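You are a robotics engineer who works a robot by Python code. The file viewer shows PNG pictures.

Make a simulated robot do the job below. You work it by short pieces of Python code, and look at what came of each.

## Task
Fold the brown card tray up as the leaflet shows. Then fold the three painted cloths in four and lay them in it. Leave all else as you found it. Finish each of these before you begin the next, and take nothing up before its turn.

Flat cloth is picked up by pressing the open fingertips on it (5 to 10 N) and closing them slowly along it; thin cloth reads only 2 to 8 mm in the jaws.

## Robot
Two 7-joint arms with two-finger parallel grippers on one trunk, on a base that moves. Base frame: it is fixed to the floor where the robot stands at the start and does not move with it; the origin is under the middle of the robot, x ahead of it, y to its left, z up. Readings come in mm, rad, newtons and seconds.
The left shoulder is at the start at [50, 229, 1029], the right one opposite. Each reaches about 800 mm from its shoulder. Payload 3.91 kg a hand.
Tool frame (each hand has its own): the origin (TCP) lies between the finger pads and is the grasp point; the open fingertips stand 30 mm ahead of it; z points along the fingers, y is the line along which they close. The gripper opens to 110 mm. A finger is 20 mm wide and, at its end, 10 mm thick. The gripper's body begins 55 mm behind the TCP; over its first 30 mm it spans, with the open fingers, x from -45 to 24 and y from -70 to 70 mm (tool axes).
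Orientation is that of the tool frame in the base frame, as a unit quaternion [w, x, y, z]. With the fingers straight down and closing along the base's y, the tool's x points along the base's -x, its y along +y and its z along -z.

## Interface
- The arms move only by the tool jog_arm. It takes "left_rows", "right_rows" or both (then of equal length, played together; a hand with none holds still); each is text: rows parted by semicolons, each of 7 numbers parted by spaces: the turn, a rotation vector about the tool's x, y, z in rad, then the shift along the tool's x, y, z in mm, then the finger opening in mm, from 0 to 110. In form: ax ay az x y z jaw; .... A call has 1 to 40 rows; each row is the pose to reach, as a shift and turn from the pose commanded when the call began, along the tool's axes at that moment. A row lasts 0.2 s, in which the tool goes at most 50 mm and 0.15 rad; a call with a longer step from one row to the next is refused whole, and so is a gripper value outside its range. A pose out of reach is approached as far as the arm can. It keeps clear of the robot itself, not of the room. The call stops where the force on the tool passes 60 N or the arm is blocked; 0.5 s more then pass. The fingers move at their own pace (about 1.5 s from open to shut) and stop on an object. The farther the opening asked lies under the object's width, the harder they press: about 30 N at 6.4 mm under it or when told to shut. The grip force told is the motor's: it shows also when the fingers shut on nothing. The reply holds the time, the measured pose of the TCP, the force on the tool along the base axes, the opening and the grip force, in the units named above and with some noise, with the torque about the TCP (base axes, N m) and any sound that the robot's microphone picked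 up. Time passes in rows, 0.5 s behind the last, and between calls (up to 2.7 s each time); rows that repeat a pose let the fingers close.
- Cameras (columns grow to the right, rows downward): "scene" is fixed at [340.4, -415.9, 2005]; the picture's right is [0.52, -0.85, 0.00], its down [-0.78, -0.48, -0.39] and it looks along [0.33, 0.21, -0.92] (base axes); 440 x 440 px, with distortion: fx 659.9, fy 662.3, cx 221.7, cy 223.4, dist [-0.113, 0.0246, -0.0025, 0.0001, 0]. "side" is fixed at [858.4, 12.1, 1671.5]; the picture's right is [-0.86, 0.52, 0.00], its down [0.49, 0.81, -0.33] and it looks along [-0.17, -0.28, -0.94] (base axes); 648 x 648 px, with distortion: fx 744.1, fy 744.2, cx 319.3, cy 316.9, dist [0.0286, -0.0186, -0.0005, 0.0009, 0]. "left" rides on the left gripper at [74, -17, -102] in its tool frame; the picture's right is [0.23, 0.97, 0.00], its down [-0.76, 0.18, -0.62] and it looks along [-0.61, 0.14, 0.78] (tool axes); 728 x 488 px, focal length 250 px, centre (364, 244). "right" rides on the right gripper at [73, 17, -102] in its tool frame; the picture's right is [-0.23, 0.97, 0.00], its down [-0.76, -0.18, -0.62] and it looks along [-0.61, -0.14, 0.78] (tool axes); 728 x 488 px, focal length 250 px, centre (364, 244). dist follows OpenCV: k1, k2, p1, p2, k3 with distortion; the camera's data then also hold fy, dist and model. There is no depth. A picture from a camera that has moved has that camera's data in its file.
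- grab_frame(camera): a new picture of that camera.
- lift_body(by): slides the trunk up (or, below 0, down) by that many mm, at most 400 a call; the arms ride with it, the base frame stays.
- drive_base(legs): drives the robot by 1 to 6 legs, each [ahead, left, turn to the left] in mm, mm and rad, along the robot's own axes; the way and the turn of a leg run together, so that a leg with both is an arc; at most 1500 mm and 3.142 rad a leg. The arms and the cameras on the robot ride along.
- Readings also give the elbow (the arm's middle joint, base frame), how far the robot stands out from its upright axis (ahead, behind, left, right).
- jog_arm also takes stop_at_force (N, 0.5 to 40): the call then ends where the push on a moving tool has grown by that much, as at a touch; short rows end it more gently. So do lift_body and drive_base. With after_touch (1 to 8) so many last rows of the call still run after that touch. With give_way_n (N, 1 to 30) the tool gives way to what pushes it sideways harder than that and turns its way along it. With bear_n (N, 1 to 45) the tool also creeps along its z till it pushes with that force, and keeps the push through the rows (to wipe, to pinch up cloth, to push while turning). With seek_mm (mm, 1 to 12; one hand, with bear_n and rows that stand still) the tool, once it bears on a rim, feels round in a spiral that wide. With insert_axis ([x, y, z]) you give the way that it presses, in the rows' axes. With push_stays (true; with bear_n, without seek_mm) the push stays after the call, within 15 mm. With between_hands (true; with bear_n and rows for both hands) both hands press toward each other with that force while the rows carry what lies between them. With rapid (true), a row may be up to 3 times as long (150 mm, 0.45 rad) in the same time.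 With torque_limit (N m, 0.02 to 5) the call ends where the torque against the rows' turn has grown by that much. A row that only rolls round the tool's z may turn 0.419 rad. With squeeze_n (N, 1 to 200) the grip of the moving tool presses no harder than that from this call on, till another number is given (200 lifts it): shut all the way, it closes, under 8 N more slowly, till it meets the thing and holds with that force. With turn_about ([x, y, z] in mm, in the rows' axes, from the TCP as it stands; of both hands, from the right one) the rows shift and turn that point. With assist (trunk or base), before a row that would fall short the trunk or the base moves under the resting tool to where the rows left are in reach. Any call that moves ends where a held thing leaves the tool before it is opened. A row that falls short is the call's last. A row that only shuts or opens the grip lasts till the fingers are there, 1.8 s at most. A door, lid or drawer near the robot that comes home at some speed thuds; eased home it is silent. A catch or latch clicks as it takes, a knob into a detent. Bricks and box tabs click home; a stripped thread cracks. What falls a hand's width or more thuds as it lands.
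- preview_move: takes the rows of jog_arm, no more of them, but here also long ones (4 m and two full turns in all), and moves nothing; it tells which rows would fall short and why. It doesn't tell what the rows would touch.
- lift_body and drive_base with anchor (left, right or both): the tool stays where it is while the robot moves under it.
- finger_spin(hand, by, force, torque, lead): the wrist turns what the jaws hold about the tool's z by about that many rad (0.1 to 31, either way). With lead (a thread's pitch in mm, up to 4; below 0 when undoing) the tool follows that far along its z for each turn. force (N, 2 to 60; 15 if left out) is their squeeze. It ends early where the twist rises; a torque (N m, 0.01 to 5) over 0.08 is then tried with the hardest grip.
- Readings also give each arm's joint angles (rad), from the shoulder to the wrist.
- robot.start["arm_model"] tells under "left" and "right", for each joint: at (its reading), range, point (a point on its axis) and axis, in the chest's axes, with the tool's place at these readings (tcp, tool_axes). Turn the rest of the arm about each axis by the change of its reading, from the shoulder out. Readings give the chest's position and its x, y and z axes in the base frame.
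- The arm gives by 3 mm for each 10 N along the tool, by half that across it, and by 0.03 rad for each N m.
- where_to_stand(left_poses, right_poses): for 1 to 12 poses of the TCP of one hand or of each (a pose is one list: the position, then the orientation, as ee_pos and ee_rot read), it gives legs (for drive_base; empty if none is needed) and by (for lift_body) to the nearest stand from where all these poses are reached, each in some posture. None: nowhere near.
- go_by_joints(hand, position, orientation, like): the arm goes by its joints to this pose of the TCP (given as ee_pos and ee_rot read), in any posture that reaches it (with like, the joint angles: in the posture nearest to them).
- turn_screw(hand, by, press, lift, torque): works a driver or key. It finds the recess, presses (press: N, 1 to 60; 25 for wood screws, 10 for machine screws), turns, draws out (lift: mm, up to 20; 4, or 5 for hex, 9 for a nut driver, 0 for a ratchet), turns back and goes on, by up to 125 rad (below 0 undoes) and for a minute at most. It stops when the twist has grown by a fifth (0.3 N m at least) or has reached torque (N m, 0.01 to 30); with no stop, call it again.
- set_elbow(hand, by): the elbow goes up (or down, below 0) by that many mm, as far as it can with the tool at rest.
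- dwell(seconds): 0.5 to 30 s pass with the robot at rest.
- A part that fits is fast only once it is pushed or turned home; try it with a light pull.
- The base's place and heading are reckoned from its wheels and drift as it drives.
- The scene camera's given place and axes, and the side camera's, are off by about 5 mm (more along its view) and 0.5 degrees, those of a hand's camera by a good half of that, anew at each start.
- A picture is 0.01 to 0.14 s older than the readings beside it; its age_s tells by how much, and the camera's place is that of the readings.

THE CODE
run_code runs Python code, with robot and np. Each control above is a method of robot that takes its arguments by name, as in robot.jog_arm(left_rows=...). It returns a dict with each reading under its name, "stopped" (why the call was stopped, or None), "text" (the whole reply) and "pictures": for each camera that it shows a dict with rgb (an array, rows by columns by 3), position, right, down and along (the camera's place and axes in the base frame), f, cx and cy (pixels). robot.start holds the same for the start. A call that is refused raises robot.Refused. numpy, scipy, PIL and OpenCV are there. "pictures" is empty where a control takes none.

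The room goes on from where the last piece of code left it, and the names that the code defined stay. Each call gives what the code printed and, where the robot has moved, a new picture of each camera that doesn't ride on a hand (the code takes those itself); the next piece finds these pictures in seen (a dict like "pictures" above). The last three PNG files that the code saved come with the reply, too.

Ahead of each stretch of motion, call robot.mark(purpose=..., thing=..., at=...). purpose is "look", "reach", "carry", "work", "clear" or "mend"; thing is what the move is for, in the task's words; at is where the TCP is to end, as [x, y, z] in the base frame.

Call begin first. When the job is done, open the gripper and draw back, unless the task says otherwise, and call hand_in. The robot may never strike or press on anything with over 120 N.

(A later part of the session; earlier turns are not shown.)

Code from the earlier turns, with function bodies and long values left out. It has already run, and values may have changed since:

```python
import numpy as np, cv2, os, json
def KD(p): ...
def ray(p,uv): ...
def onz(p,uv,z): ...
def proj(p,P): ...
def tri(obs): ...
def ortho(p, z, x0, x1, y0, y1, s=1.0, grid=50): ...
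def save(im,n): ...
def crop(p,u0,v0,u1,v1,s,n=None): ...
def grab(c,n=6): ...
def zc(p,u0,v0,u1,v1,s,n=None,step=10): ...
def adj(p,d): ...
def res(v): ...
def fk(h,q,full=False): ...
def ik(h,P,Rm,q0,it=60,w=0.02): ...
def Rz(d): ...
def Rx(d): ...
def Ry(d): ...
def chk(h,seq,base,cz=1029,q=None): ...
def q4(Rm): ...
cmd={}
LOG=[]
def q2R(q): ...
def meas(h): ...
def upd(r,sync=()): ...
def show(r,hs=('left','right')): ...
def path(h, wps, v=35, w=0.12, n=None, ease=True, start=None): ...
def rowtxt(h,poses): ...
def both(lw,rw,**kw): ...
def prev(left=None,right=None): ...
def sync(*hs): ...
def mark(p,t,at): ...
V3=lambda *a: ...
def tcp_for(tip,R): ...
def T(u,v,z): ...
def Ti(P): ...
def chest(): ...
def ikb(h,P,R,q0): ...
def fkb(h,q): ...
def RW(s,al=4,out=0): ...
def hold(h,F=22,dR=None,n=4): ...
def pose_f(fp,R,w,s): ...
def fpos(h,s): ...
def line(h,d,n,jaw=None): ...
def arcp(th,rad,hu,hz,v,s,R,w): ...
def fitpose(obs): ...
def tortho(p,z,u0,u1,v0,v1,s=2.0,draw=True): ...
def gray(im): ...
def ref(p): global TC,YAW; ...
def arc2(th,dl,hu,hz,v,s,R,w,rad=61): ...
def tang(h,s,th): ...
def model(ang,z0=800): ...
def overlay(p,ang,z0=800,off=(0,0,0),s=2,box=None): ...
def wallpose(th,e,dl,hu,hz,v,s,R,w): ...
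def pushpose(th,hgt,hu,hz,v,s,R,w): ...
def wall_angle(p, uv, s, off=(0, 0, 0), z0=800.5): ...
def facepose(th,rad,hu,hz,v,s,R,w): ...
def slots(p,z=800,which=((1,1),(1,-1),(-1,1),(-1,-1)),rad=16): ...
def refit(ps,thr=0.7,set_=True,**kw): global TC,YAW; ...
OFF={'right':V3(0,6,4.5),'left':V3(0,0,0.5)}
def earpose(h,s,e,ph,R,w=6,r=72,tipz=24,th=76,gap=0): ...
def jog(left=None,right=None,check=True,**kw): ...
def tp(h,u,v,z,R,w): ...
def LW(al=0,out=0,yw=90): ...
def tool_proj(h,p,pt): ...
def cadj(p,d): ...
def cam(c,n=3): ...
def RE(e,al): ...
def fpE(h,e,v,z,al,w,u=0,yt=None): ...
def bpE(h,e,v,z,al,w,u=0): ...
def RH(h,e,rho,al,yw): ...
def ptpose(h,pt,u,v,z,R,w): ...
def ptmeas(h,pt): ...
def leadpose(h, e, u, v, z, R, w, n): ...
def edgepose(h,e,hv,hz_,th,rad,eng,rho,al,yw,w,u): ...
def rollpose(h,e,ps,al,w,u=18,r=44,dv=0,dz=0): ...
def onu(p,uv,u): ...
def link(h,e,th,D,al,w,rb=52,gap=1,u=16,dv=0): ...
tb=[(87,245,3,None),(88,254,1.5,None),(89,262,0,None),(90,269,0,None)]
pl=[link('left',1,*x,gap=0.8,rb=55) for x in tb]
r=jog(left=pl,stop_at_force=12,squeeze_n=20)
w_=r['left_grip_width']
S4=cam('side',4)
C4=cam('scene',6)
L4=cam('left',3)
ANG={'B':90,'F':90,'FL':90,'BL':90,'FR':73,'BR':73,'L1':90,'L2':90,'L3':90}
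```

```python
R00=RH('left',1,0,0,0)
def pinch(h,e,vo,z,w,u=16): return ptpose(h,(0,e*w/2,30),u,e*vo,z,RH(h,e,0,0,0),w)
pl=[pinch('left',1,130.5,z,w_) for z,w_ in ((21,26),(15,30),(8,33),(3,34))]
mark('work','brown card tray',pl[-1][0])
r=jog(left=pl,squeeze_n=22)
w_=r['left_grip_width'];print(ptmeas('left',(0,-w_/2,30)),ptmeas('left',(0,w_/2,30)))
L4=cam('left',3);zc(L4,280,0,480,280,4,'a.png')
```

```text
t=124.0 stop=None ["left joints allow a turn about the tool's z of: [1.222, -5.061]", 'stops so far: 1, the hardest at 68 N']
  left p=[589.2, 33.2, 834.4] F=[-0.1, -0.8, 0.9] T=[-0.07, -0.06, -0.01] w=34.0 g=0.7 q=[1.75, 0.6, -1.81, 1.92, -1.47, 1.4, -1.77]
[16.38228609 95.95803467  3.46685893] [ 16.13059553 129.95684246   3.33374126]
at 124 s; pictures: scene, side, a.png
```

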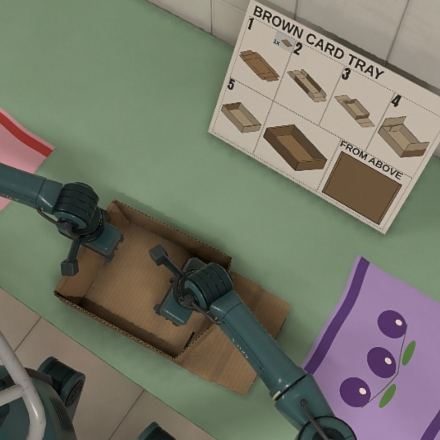

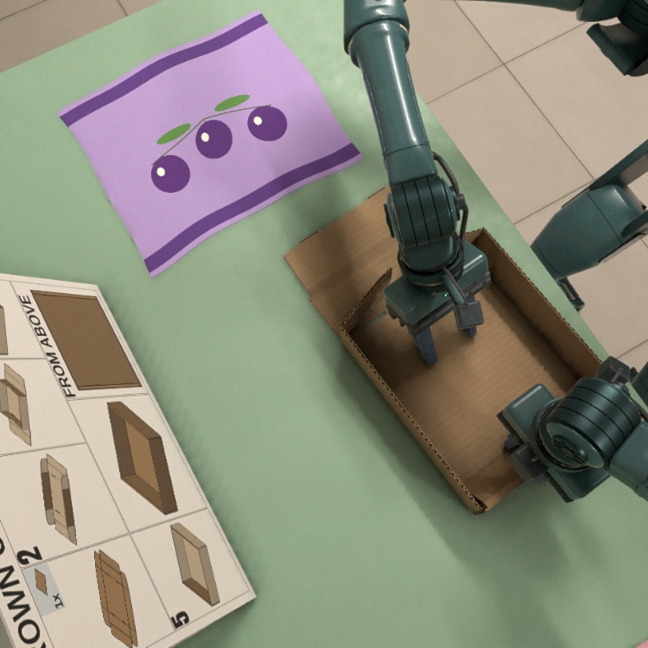

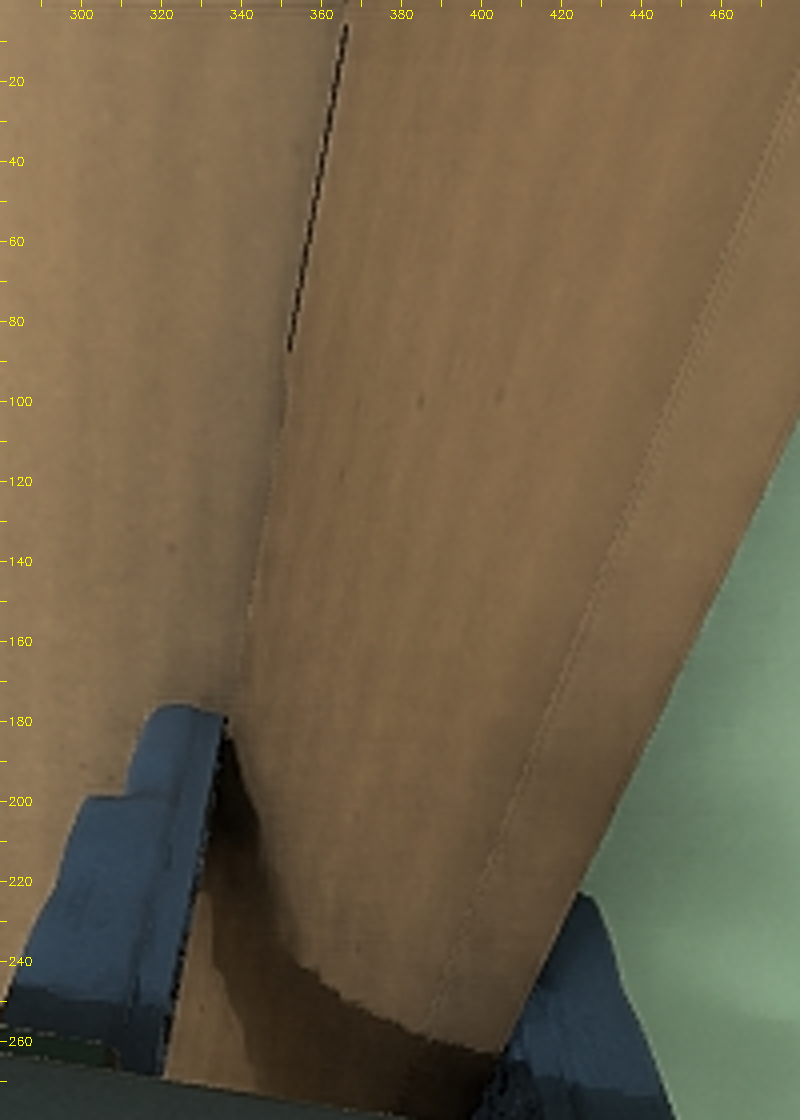

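```python
pl=[pinch('left',1,129.8,z,w_) for z,w_ in ((2.5,28),(2,23),(2,18),(2,13),(2,9),(2,6))]
mark('work','brown card tray',pl[-1][0])
r=jog(left=pl,squeeze_n=24,stop_at_force=14)
w_=r['left_grip_width'];print(ptmeas('left',(0,-w_/2,30)),ptmeas('left',(0,w_/2,30)));show(r,('right',))
L4=cam('left',3);zc(L4,280,0,480,280,4,'a.png')
S4=cam('side',4);C4=cam('scene',6)
save(np.hstack([zc(S4,440,340,648,550,4),zc(C4,30,180,150,320,6)]),'b.png')
```

```text
! left off by [ 0.3 -3.9  1.8]
t=125.7 stop=None ["left joints allow a turn about the tool's z of: [1.222, -5.061]", 'stops so far: 1, the hardest at 68 N']
  left p=[588.2, 43.0, 834.8] F=[0.7, -6.8, 4.1] T=[-0.39, -0.04, 0.04] w=16.6 g=14.5 q=[1.75, 0.64, -1.8, 1.94, -1.48, 1.39, -1.79]
[ 16.13999661 114.0823148    3.9548837 ] [ 16.0505661  130.67936417   3.65495942]
t=125.7 stop=None ["left joints allow a turn about the tool's z of: [1.222, -5.061]", 'stops so far: 1, the hardest at 68 N']
  right p=[588.4, -137.3, 836.3] F=[-1.7, -1.1, 23.9] T=[0.04, 0.24, 0.0] w=49.6 g=0.1 q=[1.53, 0.73, -1.6, 1.94, -1.41, 1.11, -0.48]
at 126 s; pictures: scene, side, a.png, b.png
```

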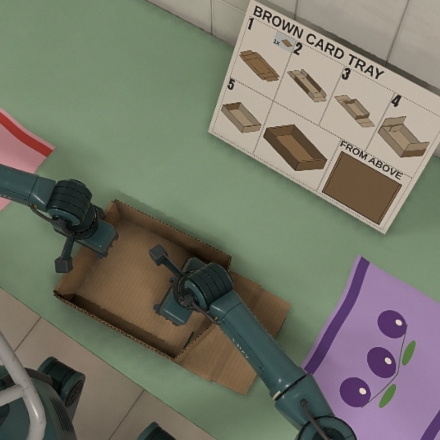

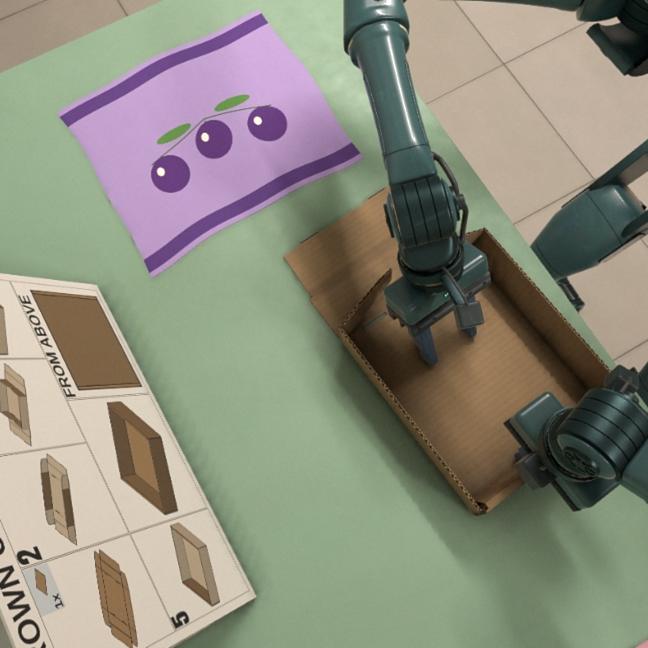

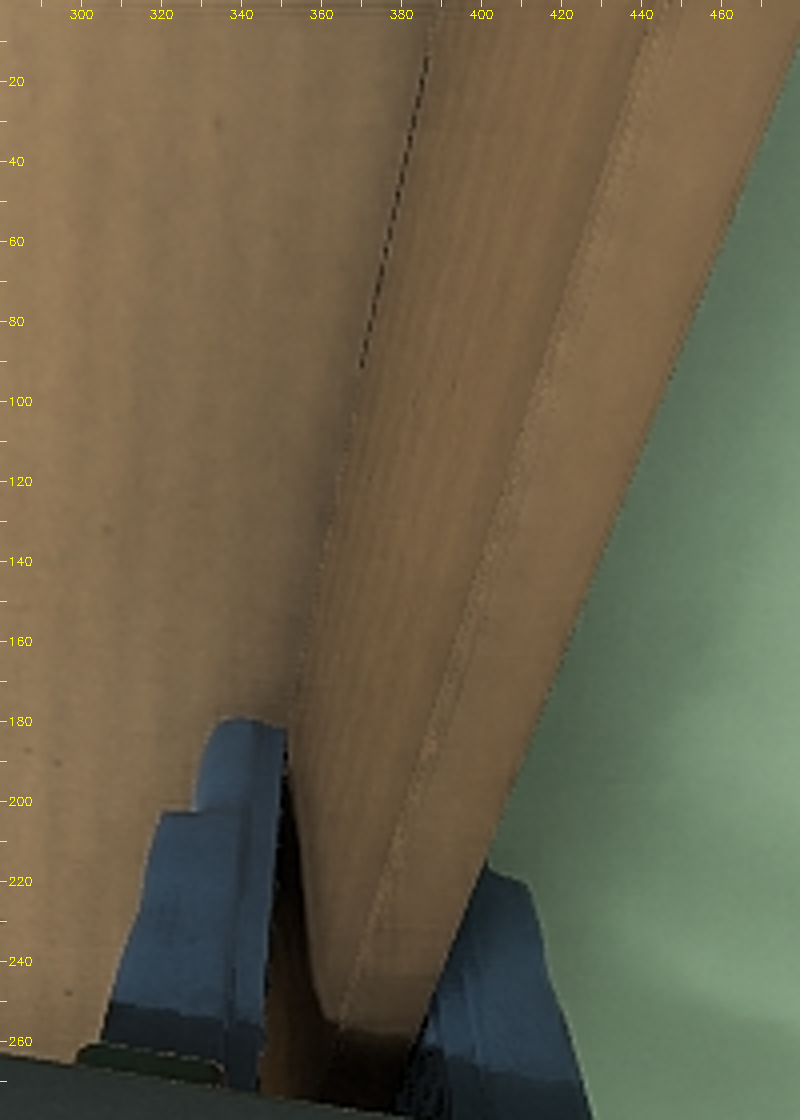

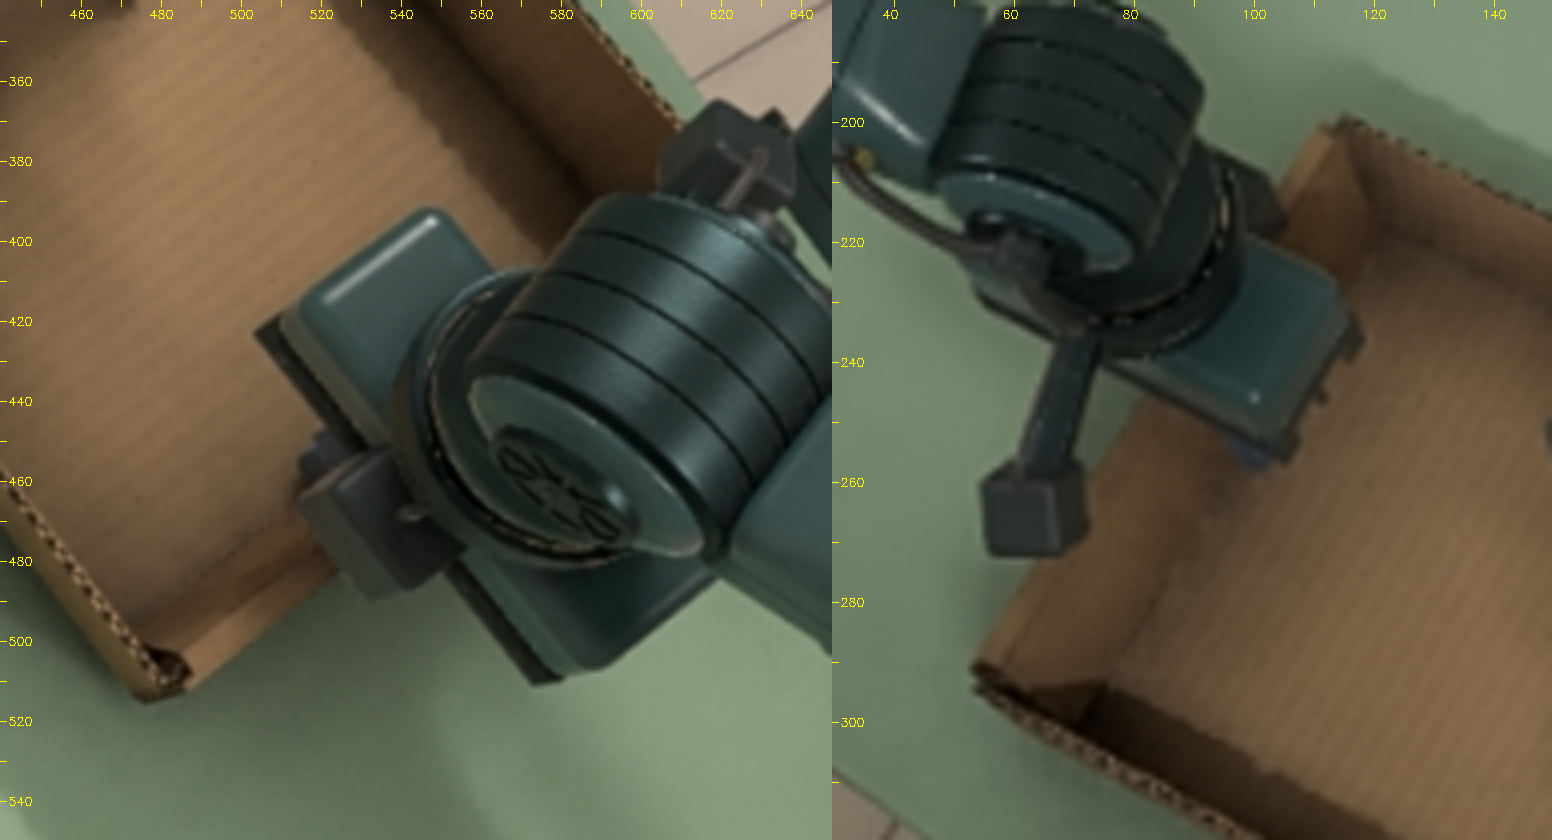

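```python
p=pinch('left',1,130.2,4.0,9)
pl=[(p[0],p[1],0)]*4
mark('work','brown card tray',pl[-1][0])
r=jog(left=pl,squeeze_n=28)
w_=r['left_grip_width'];print(ptmeas('left',(0,-w_/2,30)),ptmeas('left',(0,w_/2,30)));show(r,('right',))
L4=cam('left',3);zc(L4,280,0,480,280,4,'a.png')
S4=cam('side',4);C4=cam('scene',6)
save(np.hstack([zc(S4,440,340,648,550,4),zc(C4,30,180,150,320,6)]),'b.png')
```

```text
t=126.8 stop=None ["left joints allow a turn about the tool's z of: [1.222, -5.061]", 'stops so far: 1, the hardest at 68 N']
  left p=[588.3, 46.1, 835.0] F=[-1.8, 2.0, 1.1] T=[0.09, -0.13, 0.0] w=8.8 g=29.2 q=[1.76, 0.64, -1.81, 1.94, -1.47, 1.4, -1.79]
[ 16.41487917 121.78663853   3.97415632] [ 16.36735535 130.58635199   4.0269241 ]
t=126.8 stop=None ["left joints allow a turn about the tool's z of: [1.222, -5.061]", 'stops so far: 1, the hardest at 68 N']
  right p=[588.4, -137.2, 836.3] F=[-1.6, -1.8, 23.8] T=[-0.02, 0.25, 0.01] w=49.6 g=0.0 q=[1.53, 0.73, -1.6, 1.94, -1.42, 1.11, -0.48]
at 127 s; pictures: scene, side, a.png, b.png
```

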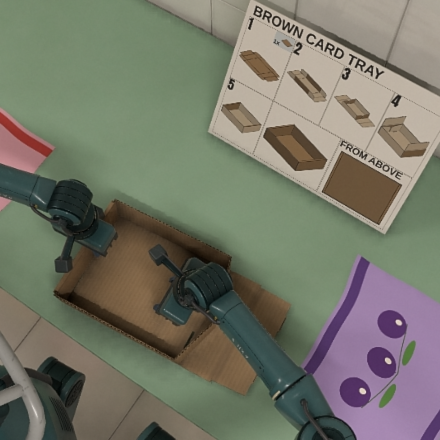

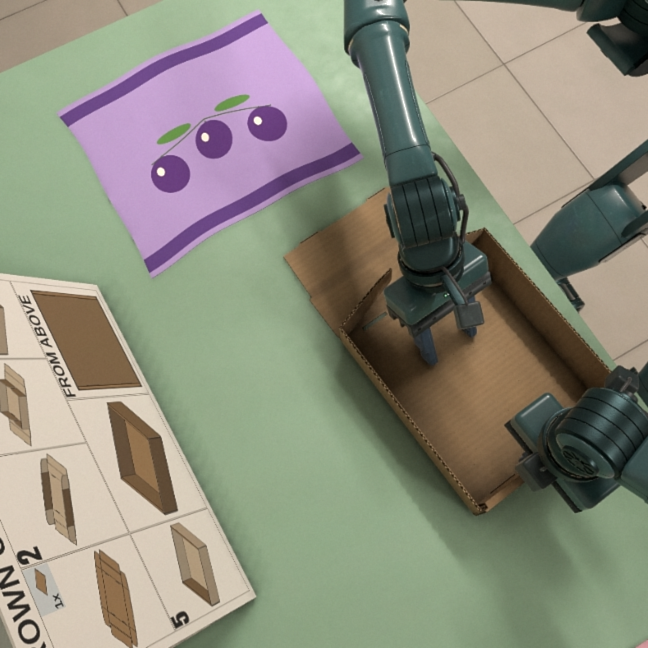

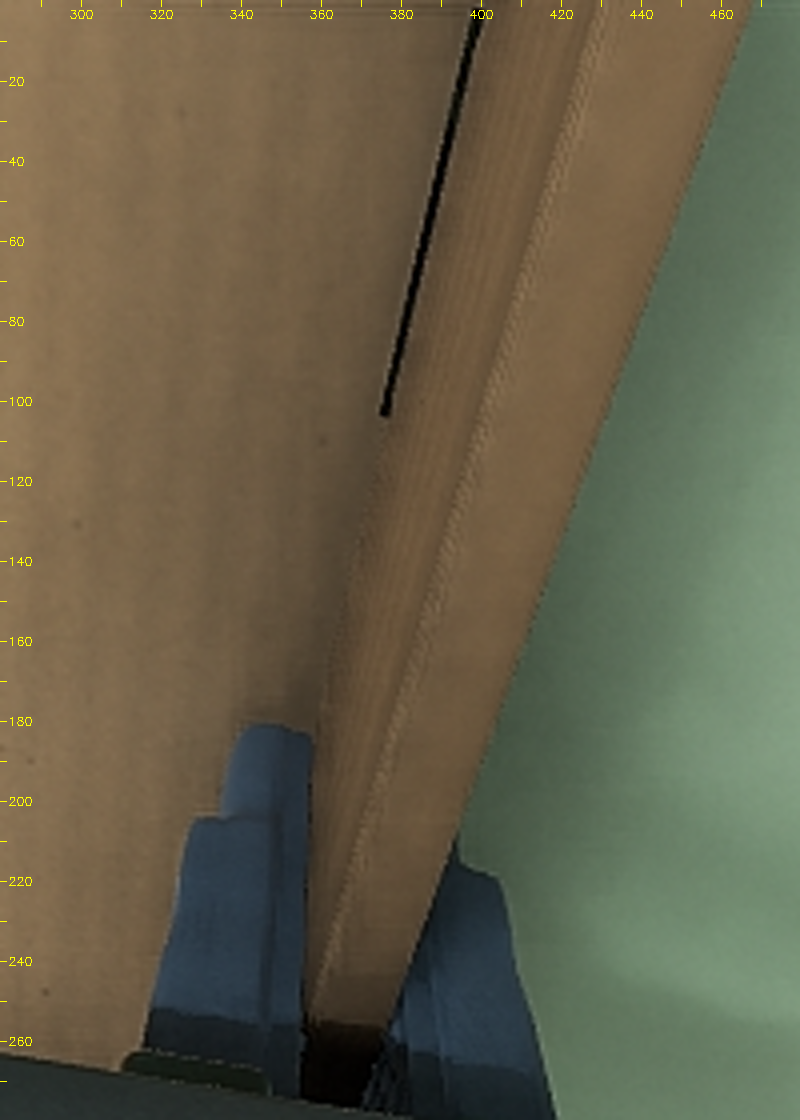

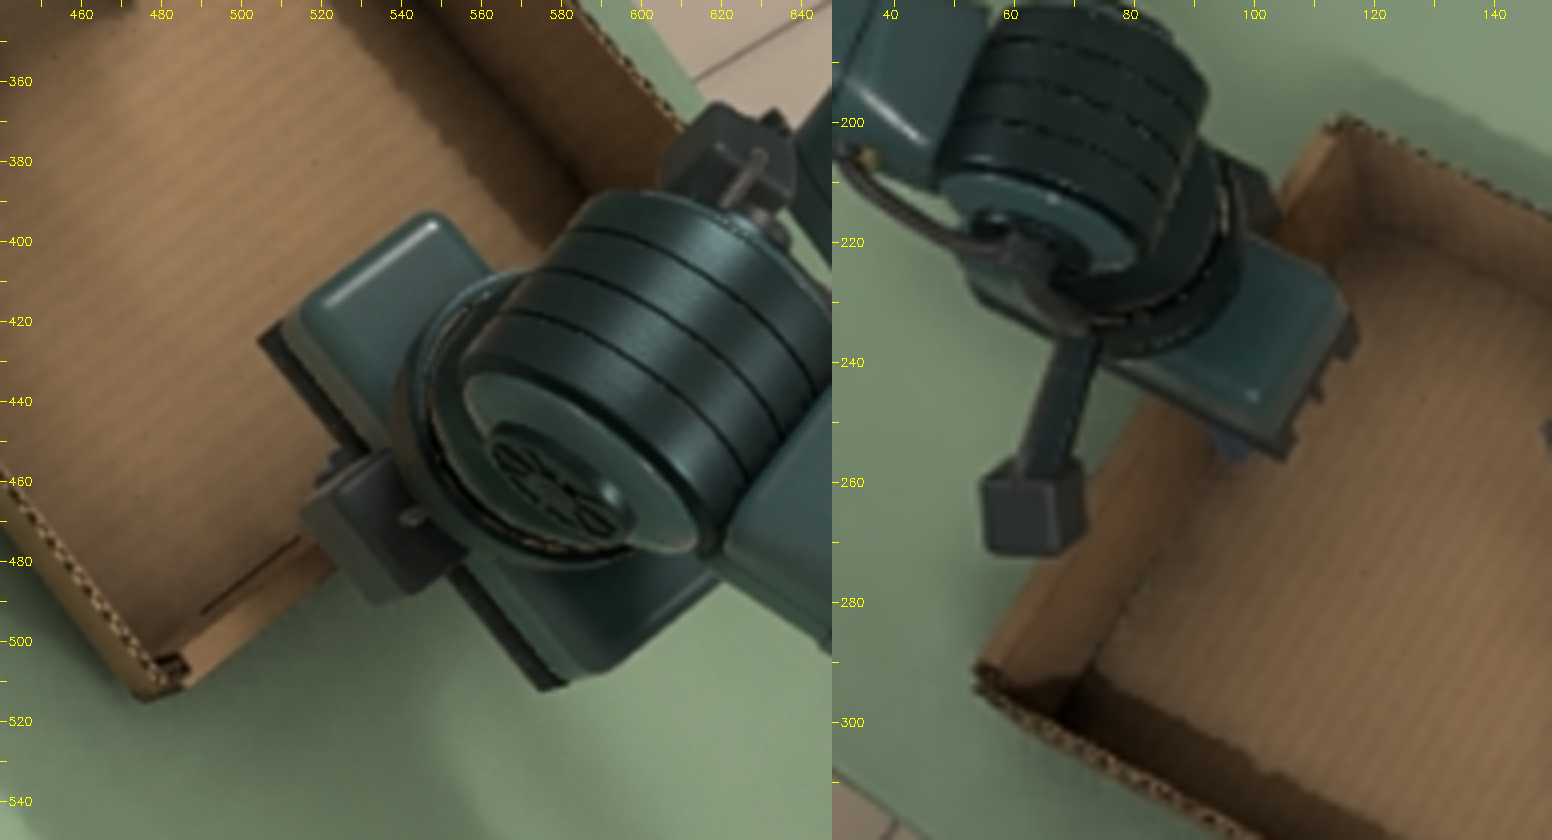

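```python
print([l for t in LOG[-3:] for l in t.split('\n') if not l.startswith(('left','right','time','chest','robot','stands','trunk'))])
p=pinch('left',1,130.3,4.0,9);p2=pinch('left',1,130.3,0.3,9)
pl=[(p[0],p[1],0),(p[0],p[1],0),((p[0]+p2[0])/2,p[1],0),(p2[0],p[1],0)]
mark('work','brown card tray',pl[-1][0])
r=jog(left=pl,squeeze_n=6)
w_=r['left_grip_width'];print(ptmeas('left',(0,-w_/2,30)),ptmeas('left',(0,w_/2,30)))
L4=cam('left',3);zc(L4,280,0,480,280,4,'a.png')
S4=cam('side',4);C4=cam('scene',6)
save(np.hstack([zc(S4,440,340,648,550,4),zc(C4,30,180,150,320,6)]),'b.png')
```

```text
['stops so far: 1, the hardest at 68 N', 'stops so far: 1, the hardest at 68 N', 'stops so far: 1, the hardest at 68 N']
  ! left off by [0.4 0.2 3.3]
t=127.8 stop=None ["left joints allow a turn about the tool's z of: [1.222, -5.061]", 'stops so far: 1, the hardest at 68 N']
  left p=[588.3, 46.1, 834.6] F=[-2.7, 1.8, 7.1] T=[0.2, -0.15, 0.06] w=9.4 g=7.7 q=[1.76, 0.64, -1.81, 1.94, -1.47, 1.4, -1.79]
[ 16.36369981 121.4287042    3.58112749] [ 16.29418978 130.82836898   3.61947269]
at 128 s; pictures: scene, side, a.png, b.png
```

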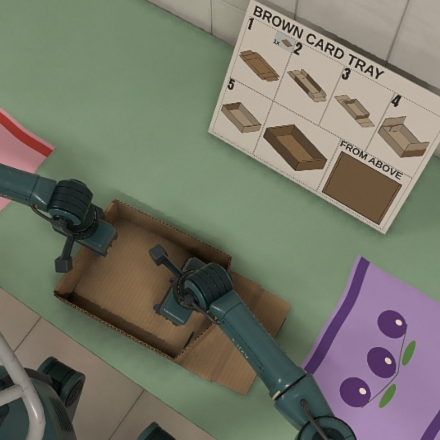

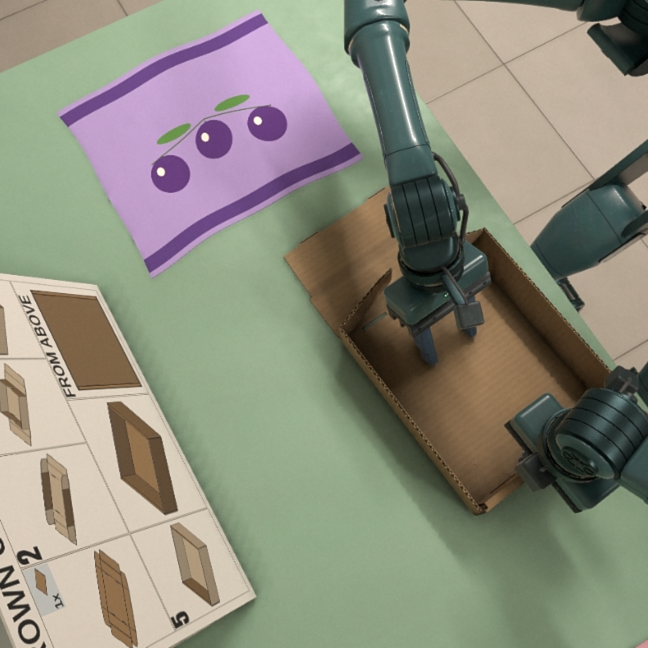

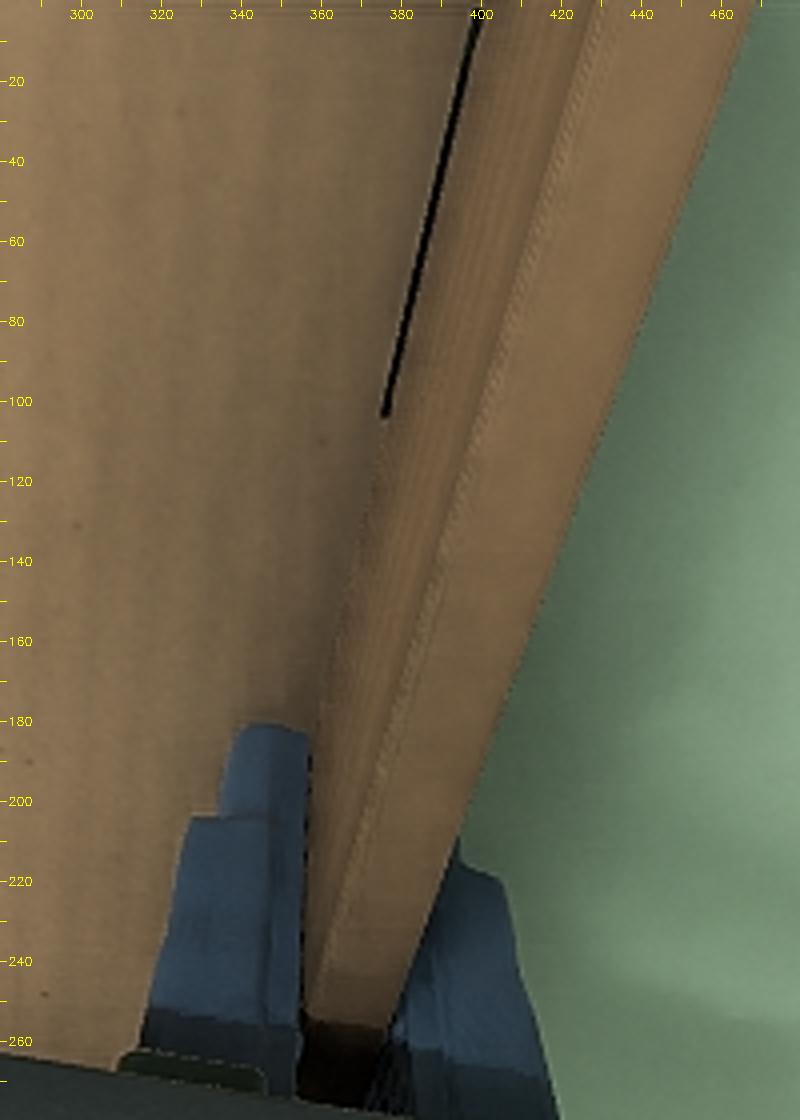

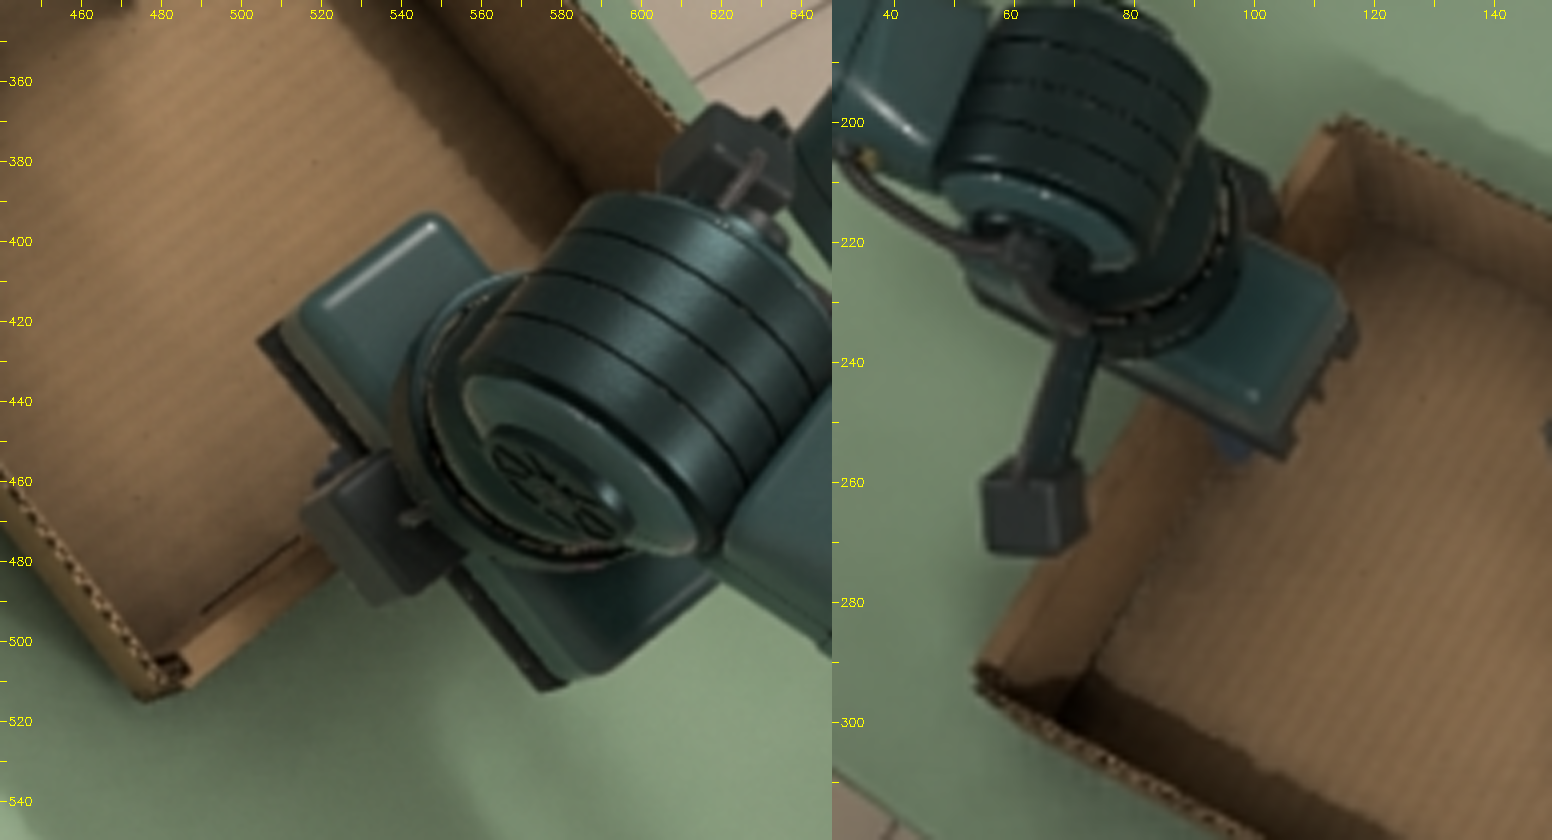

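```python
Lp=L4
p=pinch('left',1,132.5,4.0,16)
mark('work','brown card tray',p[0])
r=jog(left=[p,p],squeeze_n=28)
w_=r['left_grip_width'];print(ptmeas('left',(0,-w_/2,30)),ptmeas('left',(0,w_/2,30)))
L4=cam('left',3);save(np.hstack([zc(Lp,300,0,480,280,4),zc(L4,300,0,480,280,4)]),'a.png')
S4=cam('side',4);C4=cam('scene',6)
save(np.hstack([zc(S4,440,340,648,550,4),zc(C4,30,180,150,320,6)]),'b.png')
```

```text
t=128.6 stop=None ["left joints allow a turn about the tool's z of: [1.222, -5.061]", 'stops so far: 1, the hardest at 68 N']
  left p=[588.2, 43.9, 834.9] F=[-0.2, -0.1, 0.0] T=[0.02, -0.02, 0.0] w=16.3 g=0.0 q=[1.76, 0.63, -1.81, 1.94, -1.47, 1.4, -1.79]
[ 16.16927923 115.79028614   3.86765983] [ 16.0812578  132.08991824   3.93282036]
at 129 s; pictures: scene, side, a.png, b.png
```

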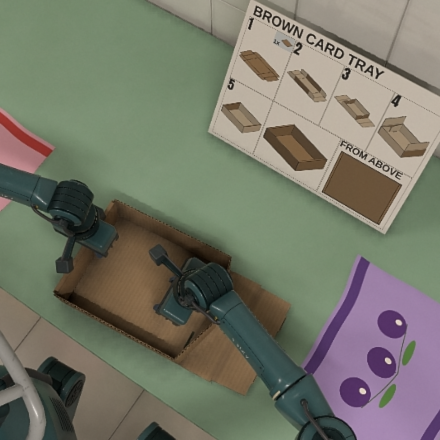

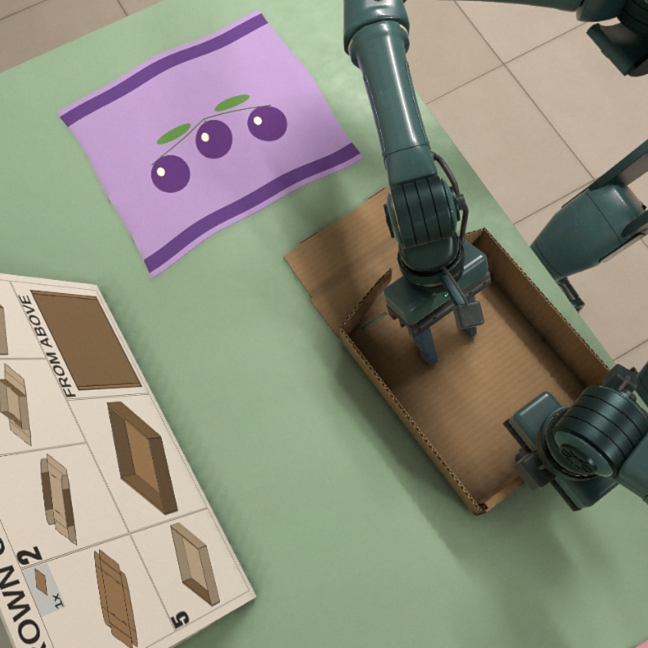

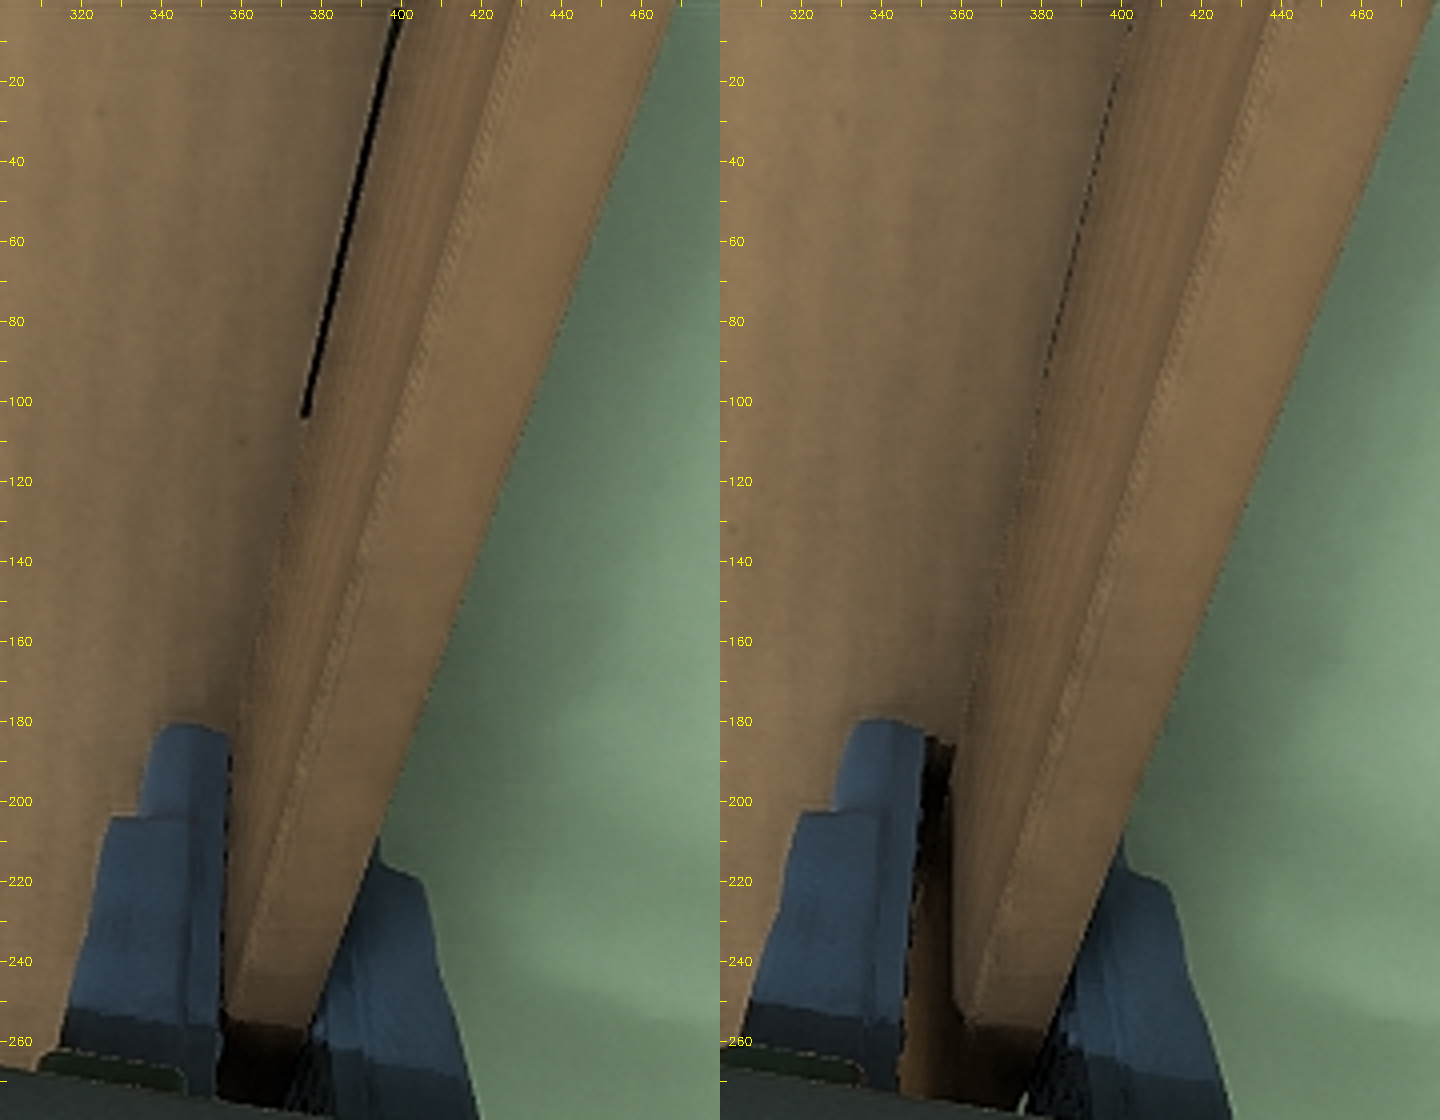

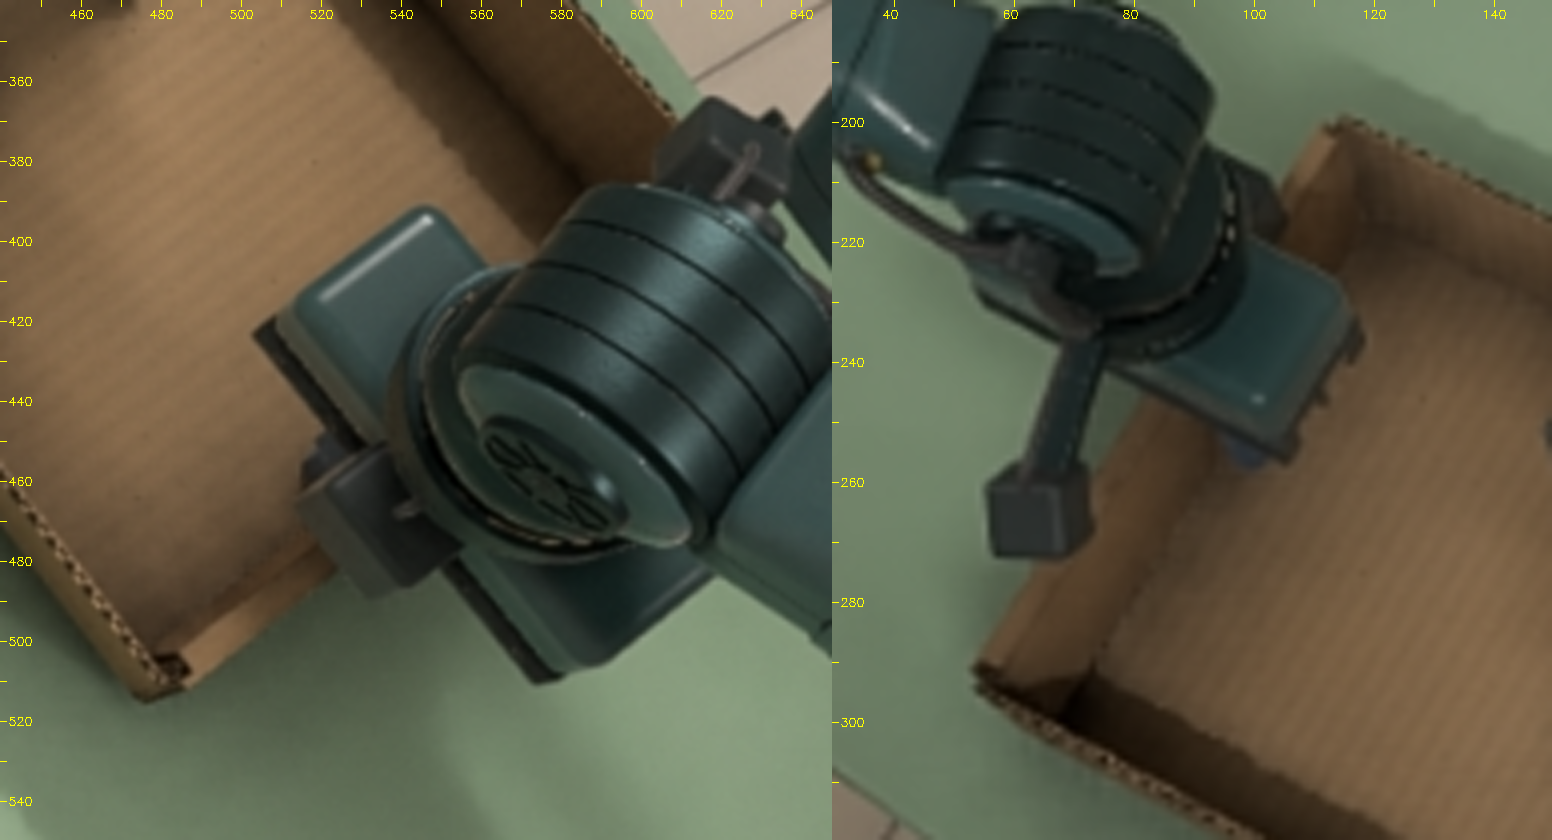

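```python
S=cam('side',3); L=cam('left',3); Rr=cam('right',3)
save(S['rgb'],'s.png'); save(L['rgb'],'l.png'); save(Rr['rgb'],'r.png')
```

```text
at 129 s; pictures: s.png, l.png, r.png
```

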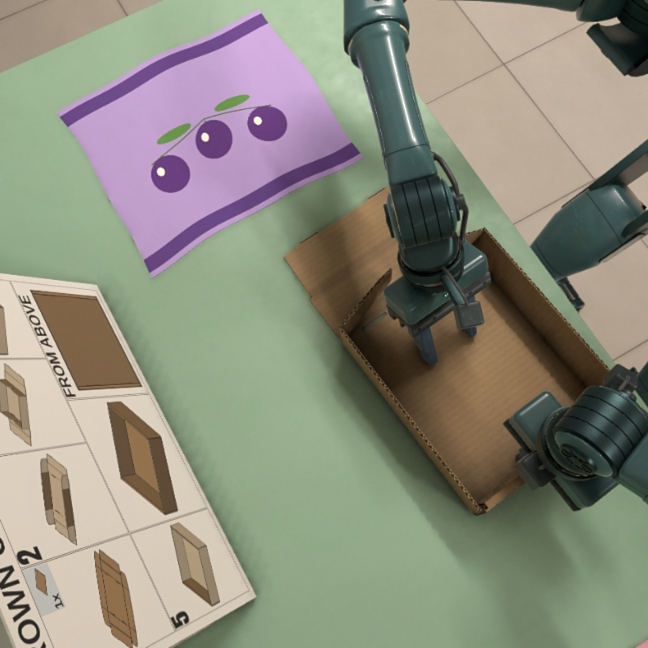

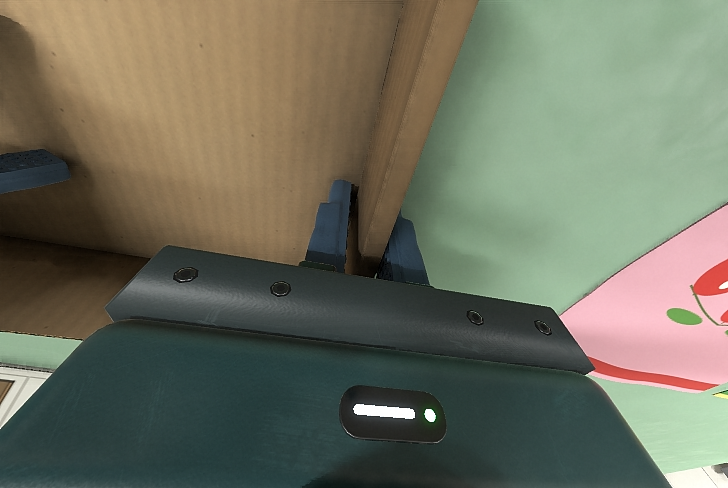

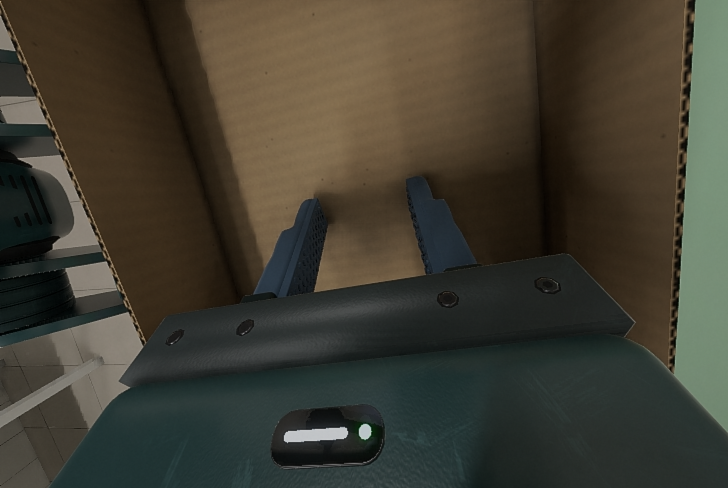

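```python
L=cam('left',8)
im=zc(L,330,0,490,200,5)
im=np.clip((im/255.)**0.7*255*1.2,0,255).astype(np.uint8);save(im,'l.png')
for u in (-100,-73,-54,-36,0):
    print(u,[np.round(proj(L,T(u,v,800+z)+0*OFF['left']),0).tolist() for v,z in ((120,0),(125,0),(121,64),(129,66))])
print(L['position'],meas('left'),meas('right'))
Sc=cam('scene',6); zc(Sc,60,120,280,340,4,'sc.png')
```

```text
-100 [[[413.0, -117.0]], [[427.0, -111.0]], [[500.0, -370.0]], [[565.0, -356.0]]]
-73 [[[388.0, -4.0]], [[401.0, 0.0]], [[421.0, -52.0]], [[462.0, -40.0]]]
-54 [[[376.0, 55.0]], [[387.0, 58.0]], [[391.0, 66.0]], [[424.0, 76.0]]]
-36 [[[366.0, 101.0]], [[376.0, 104.0]], [[372.0, 142.0]], [[400.0, 152.0]]]
0 [[[351.0, 171.0]], [[359.0, 173.0]], [[347.0, 241.0]], [[368.0, 248.0]]]
[519.2779837   22.52550307 936.67569558] (array([588.2,  43.9, 834.9]), array([[-9.96798736e-01, -7.99515809e-02, -1.60063225e-04],
       [-7.99515809e-02,  9.96790732e-01,  3.99757904e-03],
       [-1.60063225e-04,  3.99757904e-03, -9.99991997e-01]])) (array([ 588.4, -137.2,  836.3]), array([[-0.06833665,  0.99719581, -0.03050607],
       [ 0.89360477,  0.07477708,  0.4425821 ],
       [ 0.44362217,  0.0029842 , -0.89620894]]))
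at 129 s; pictures: l.png, sc.png
```

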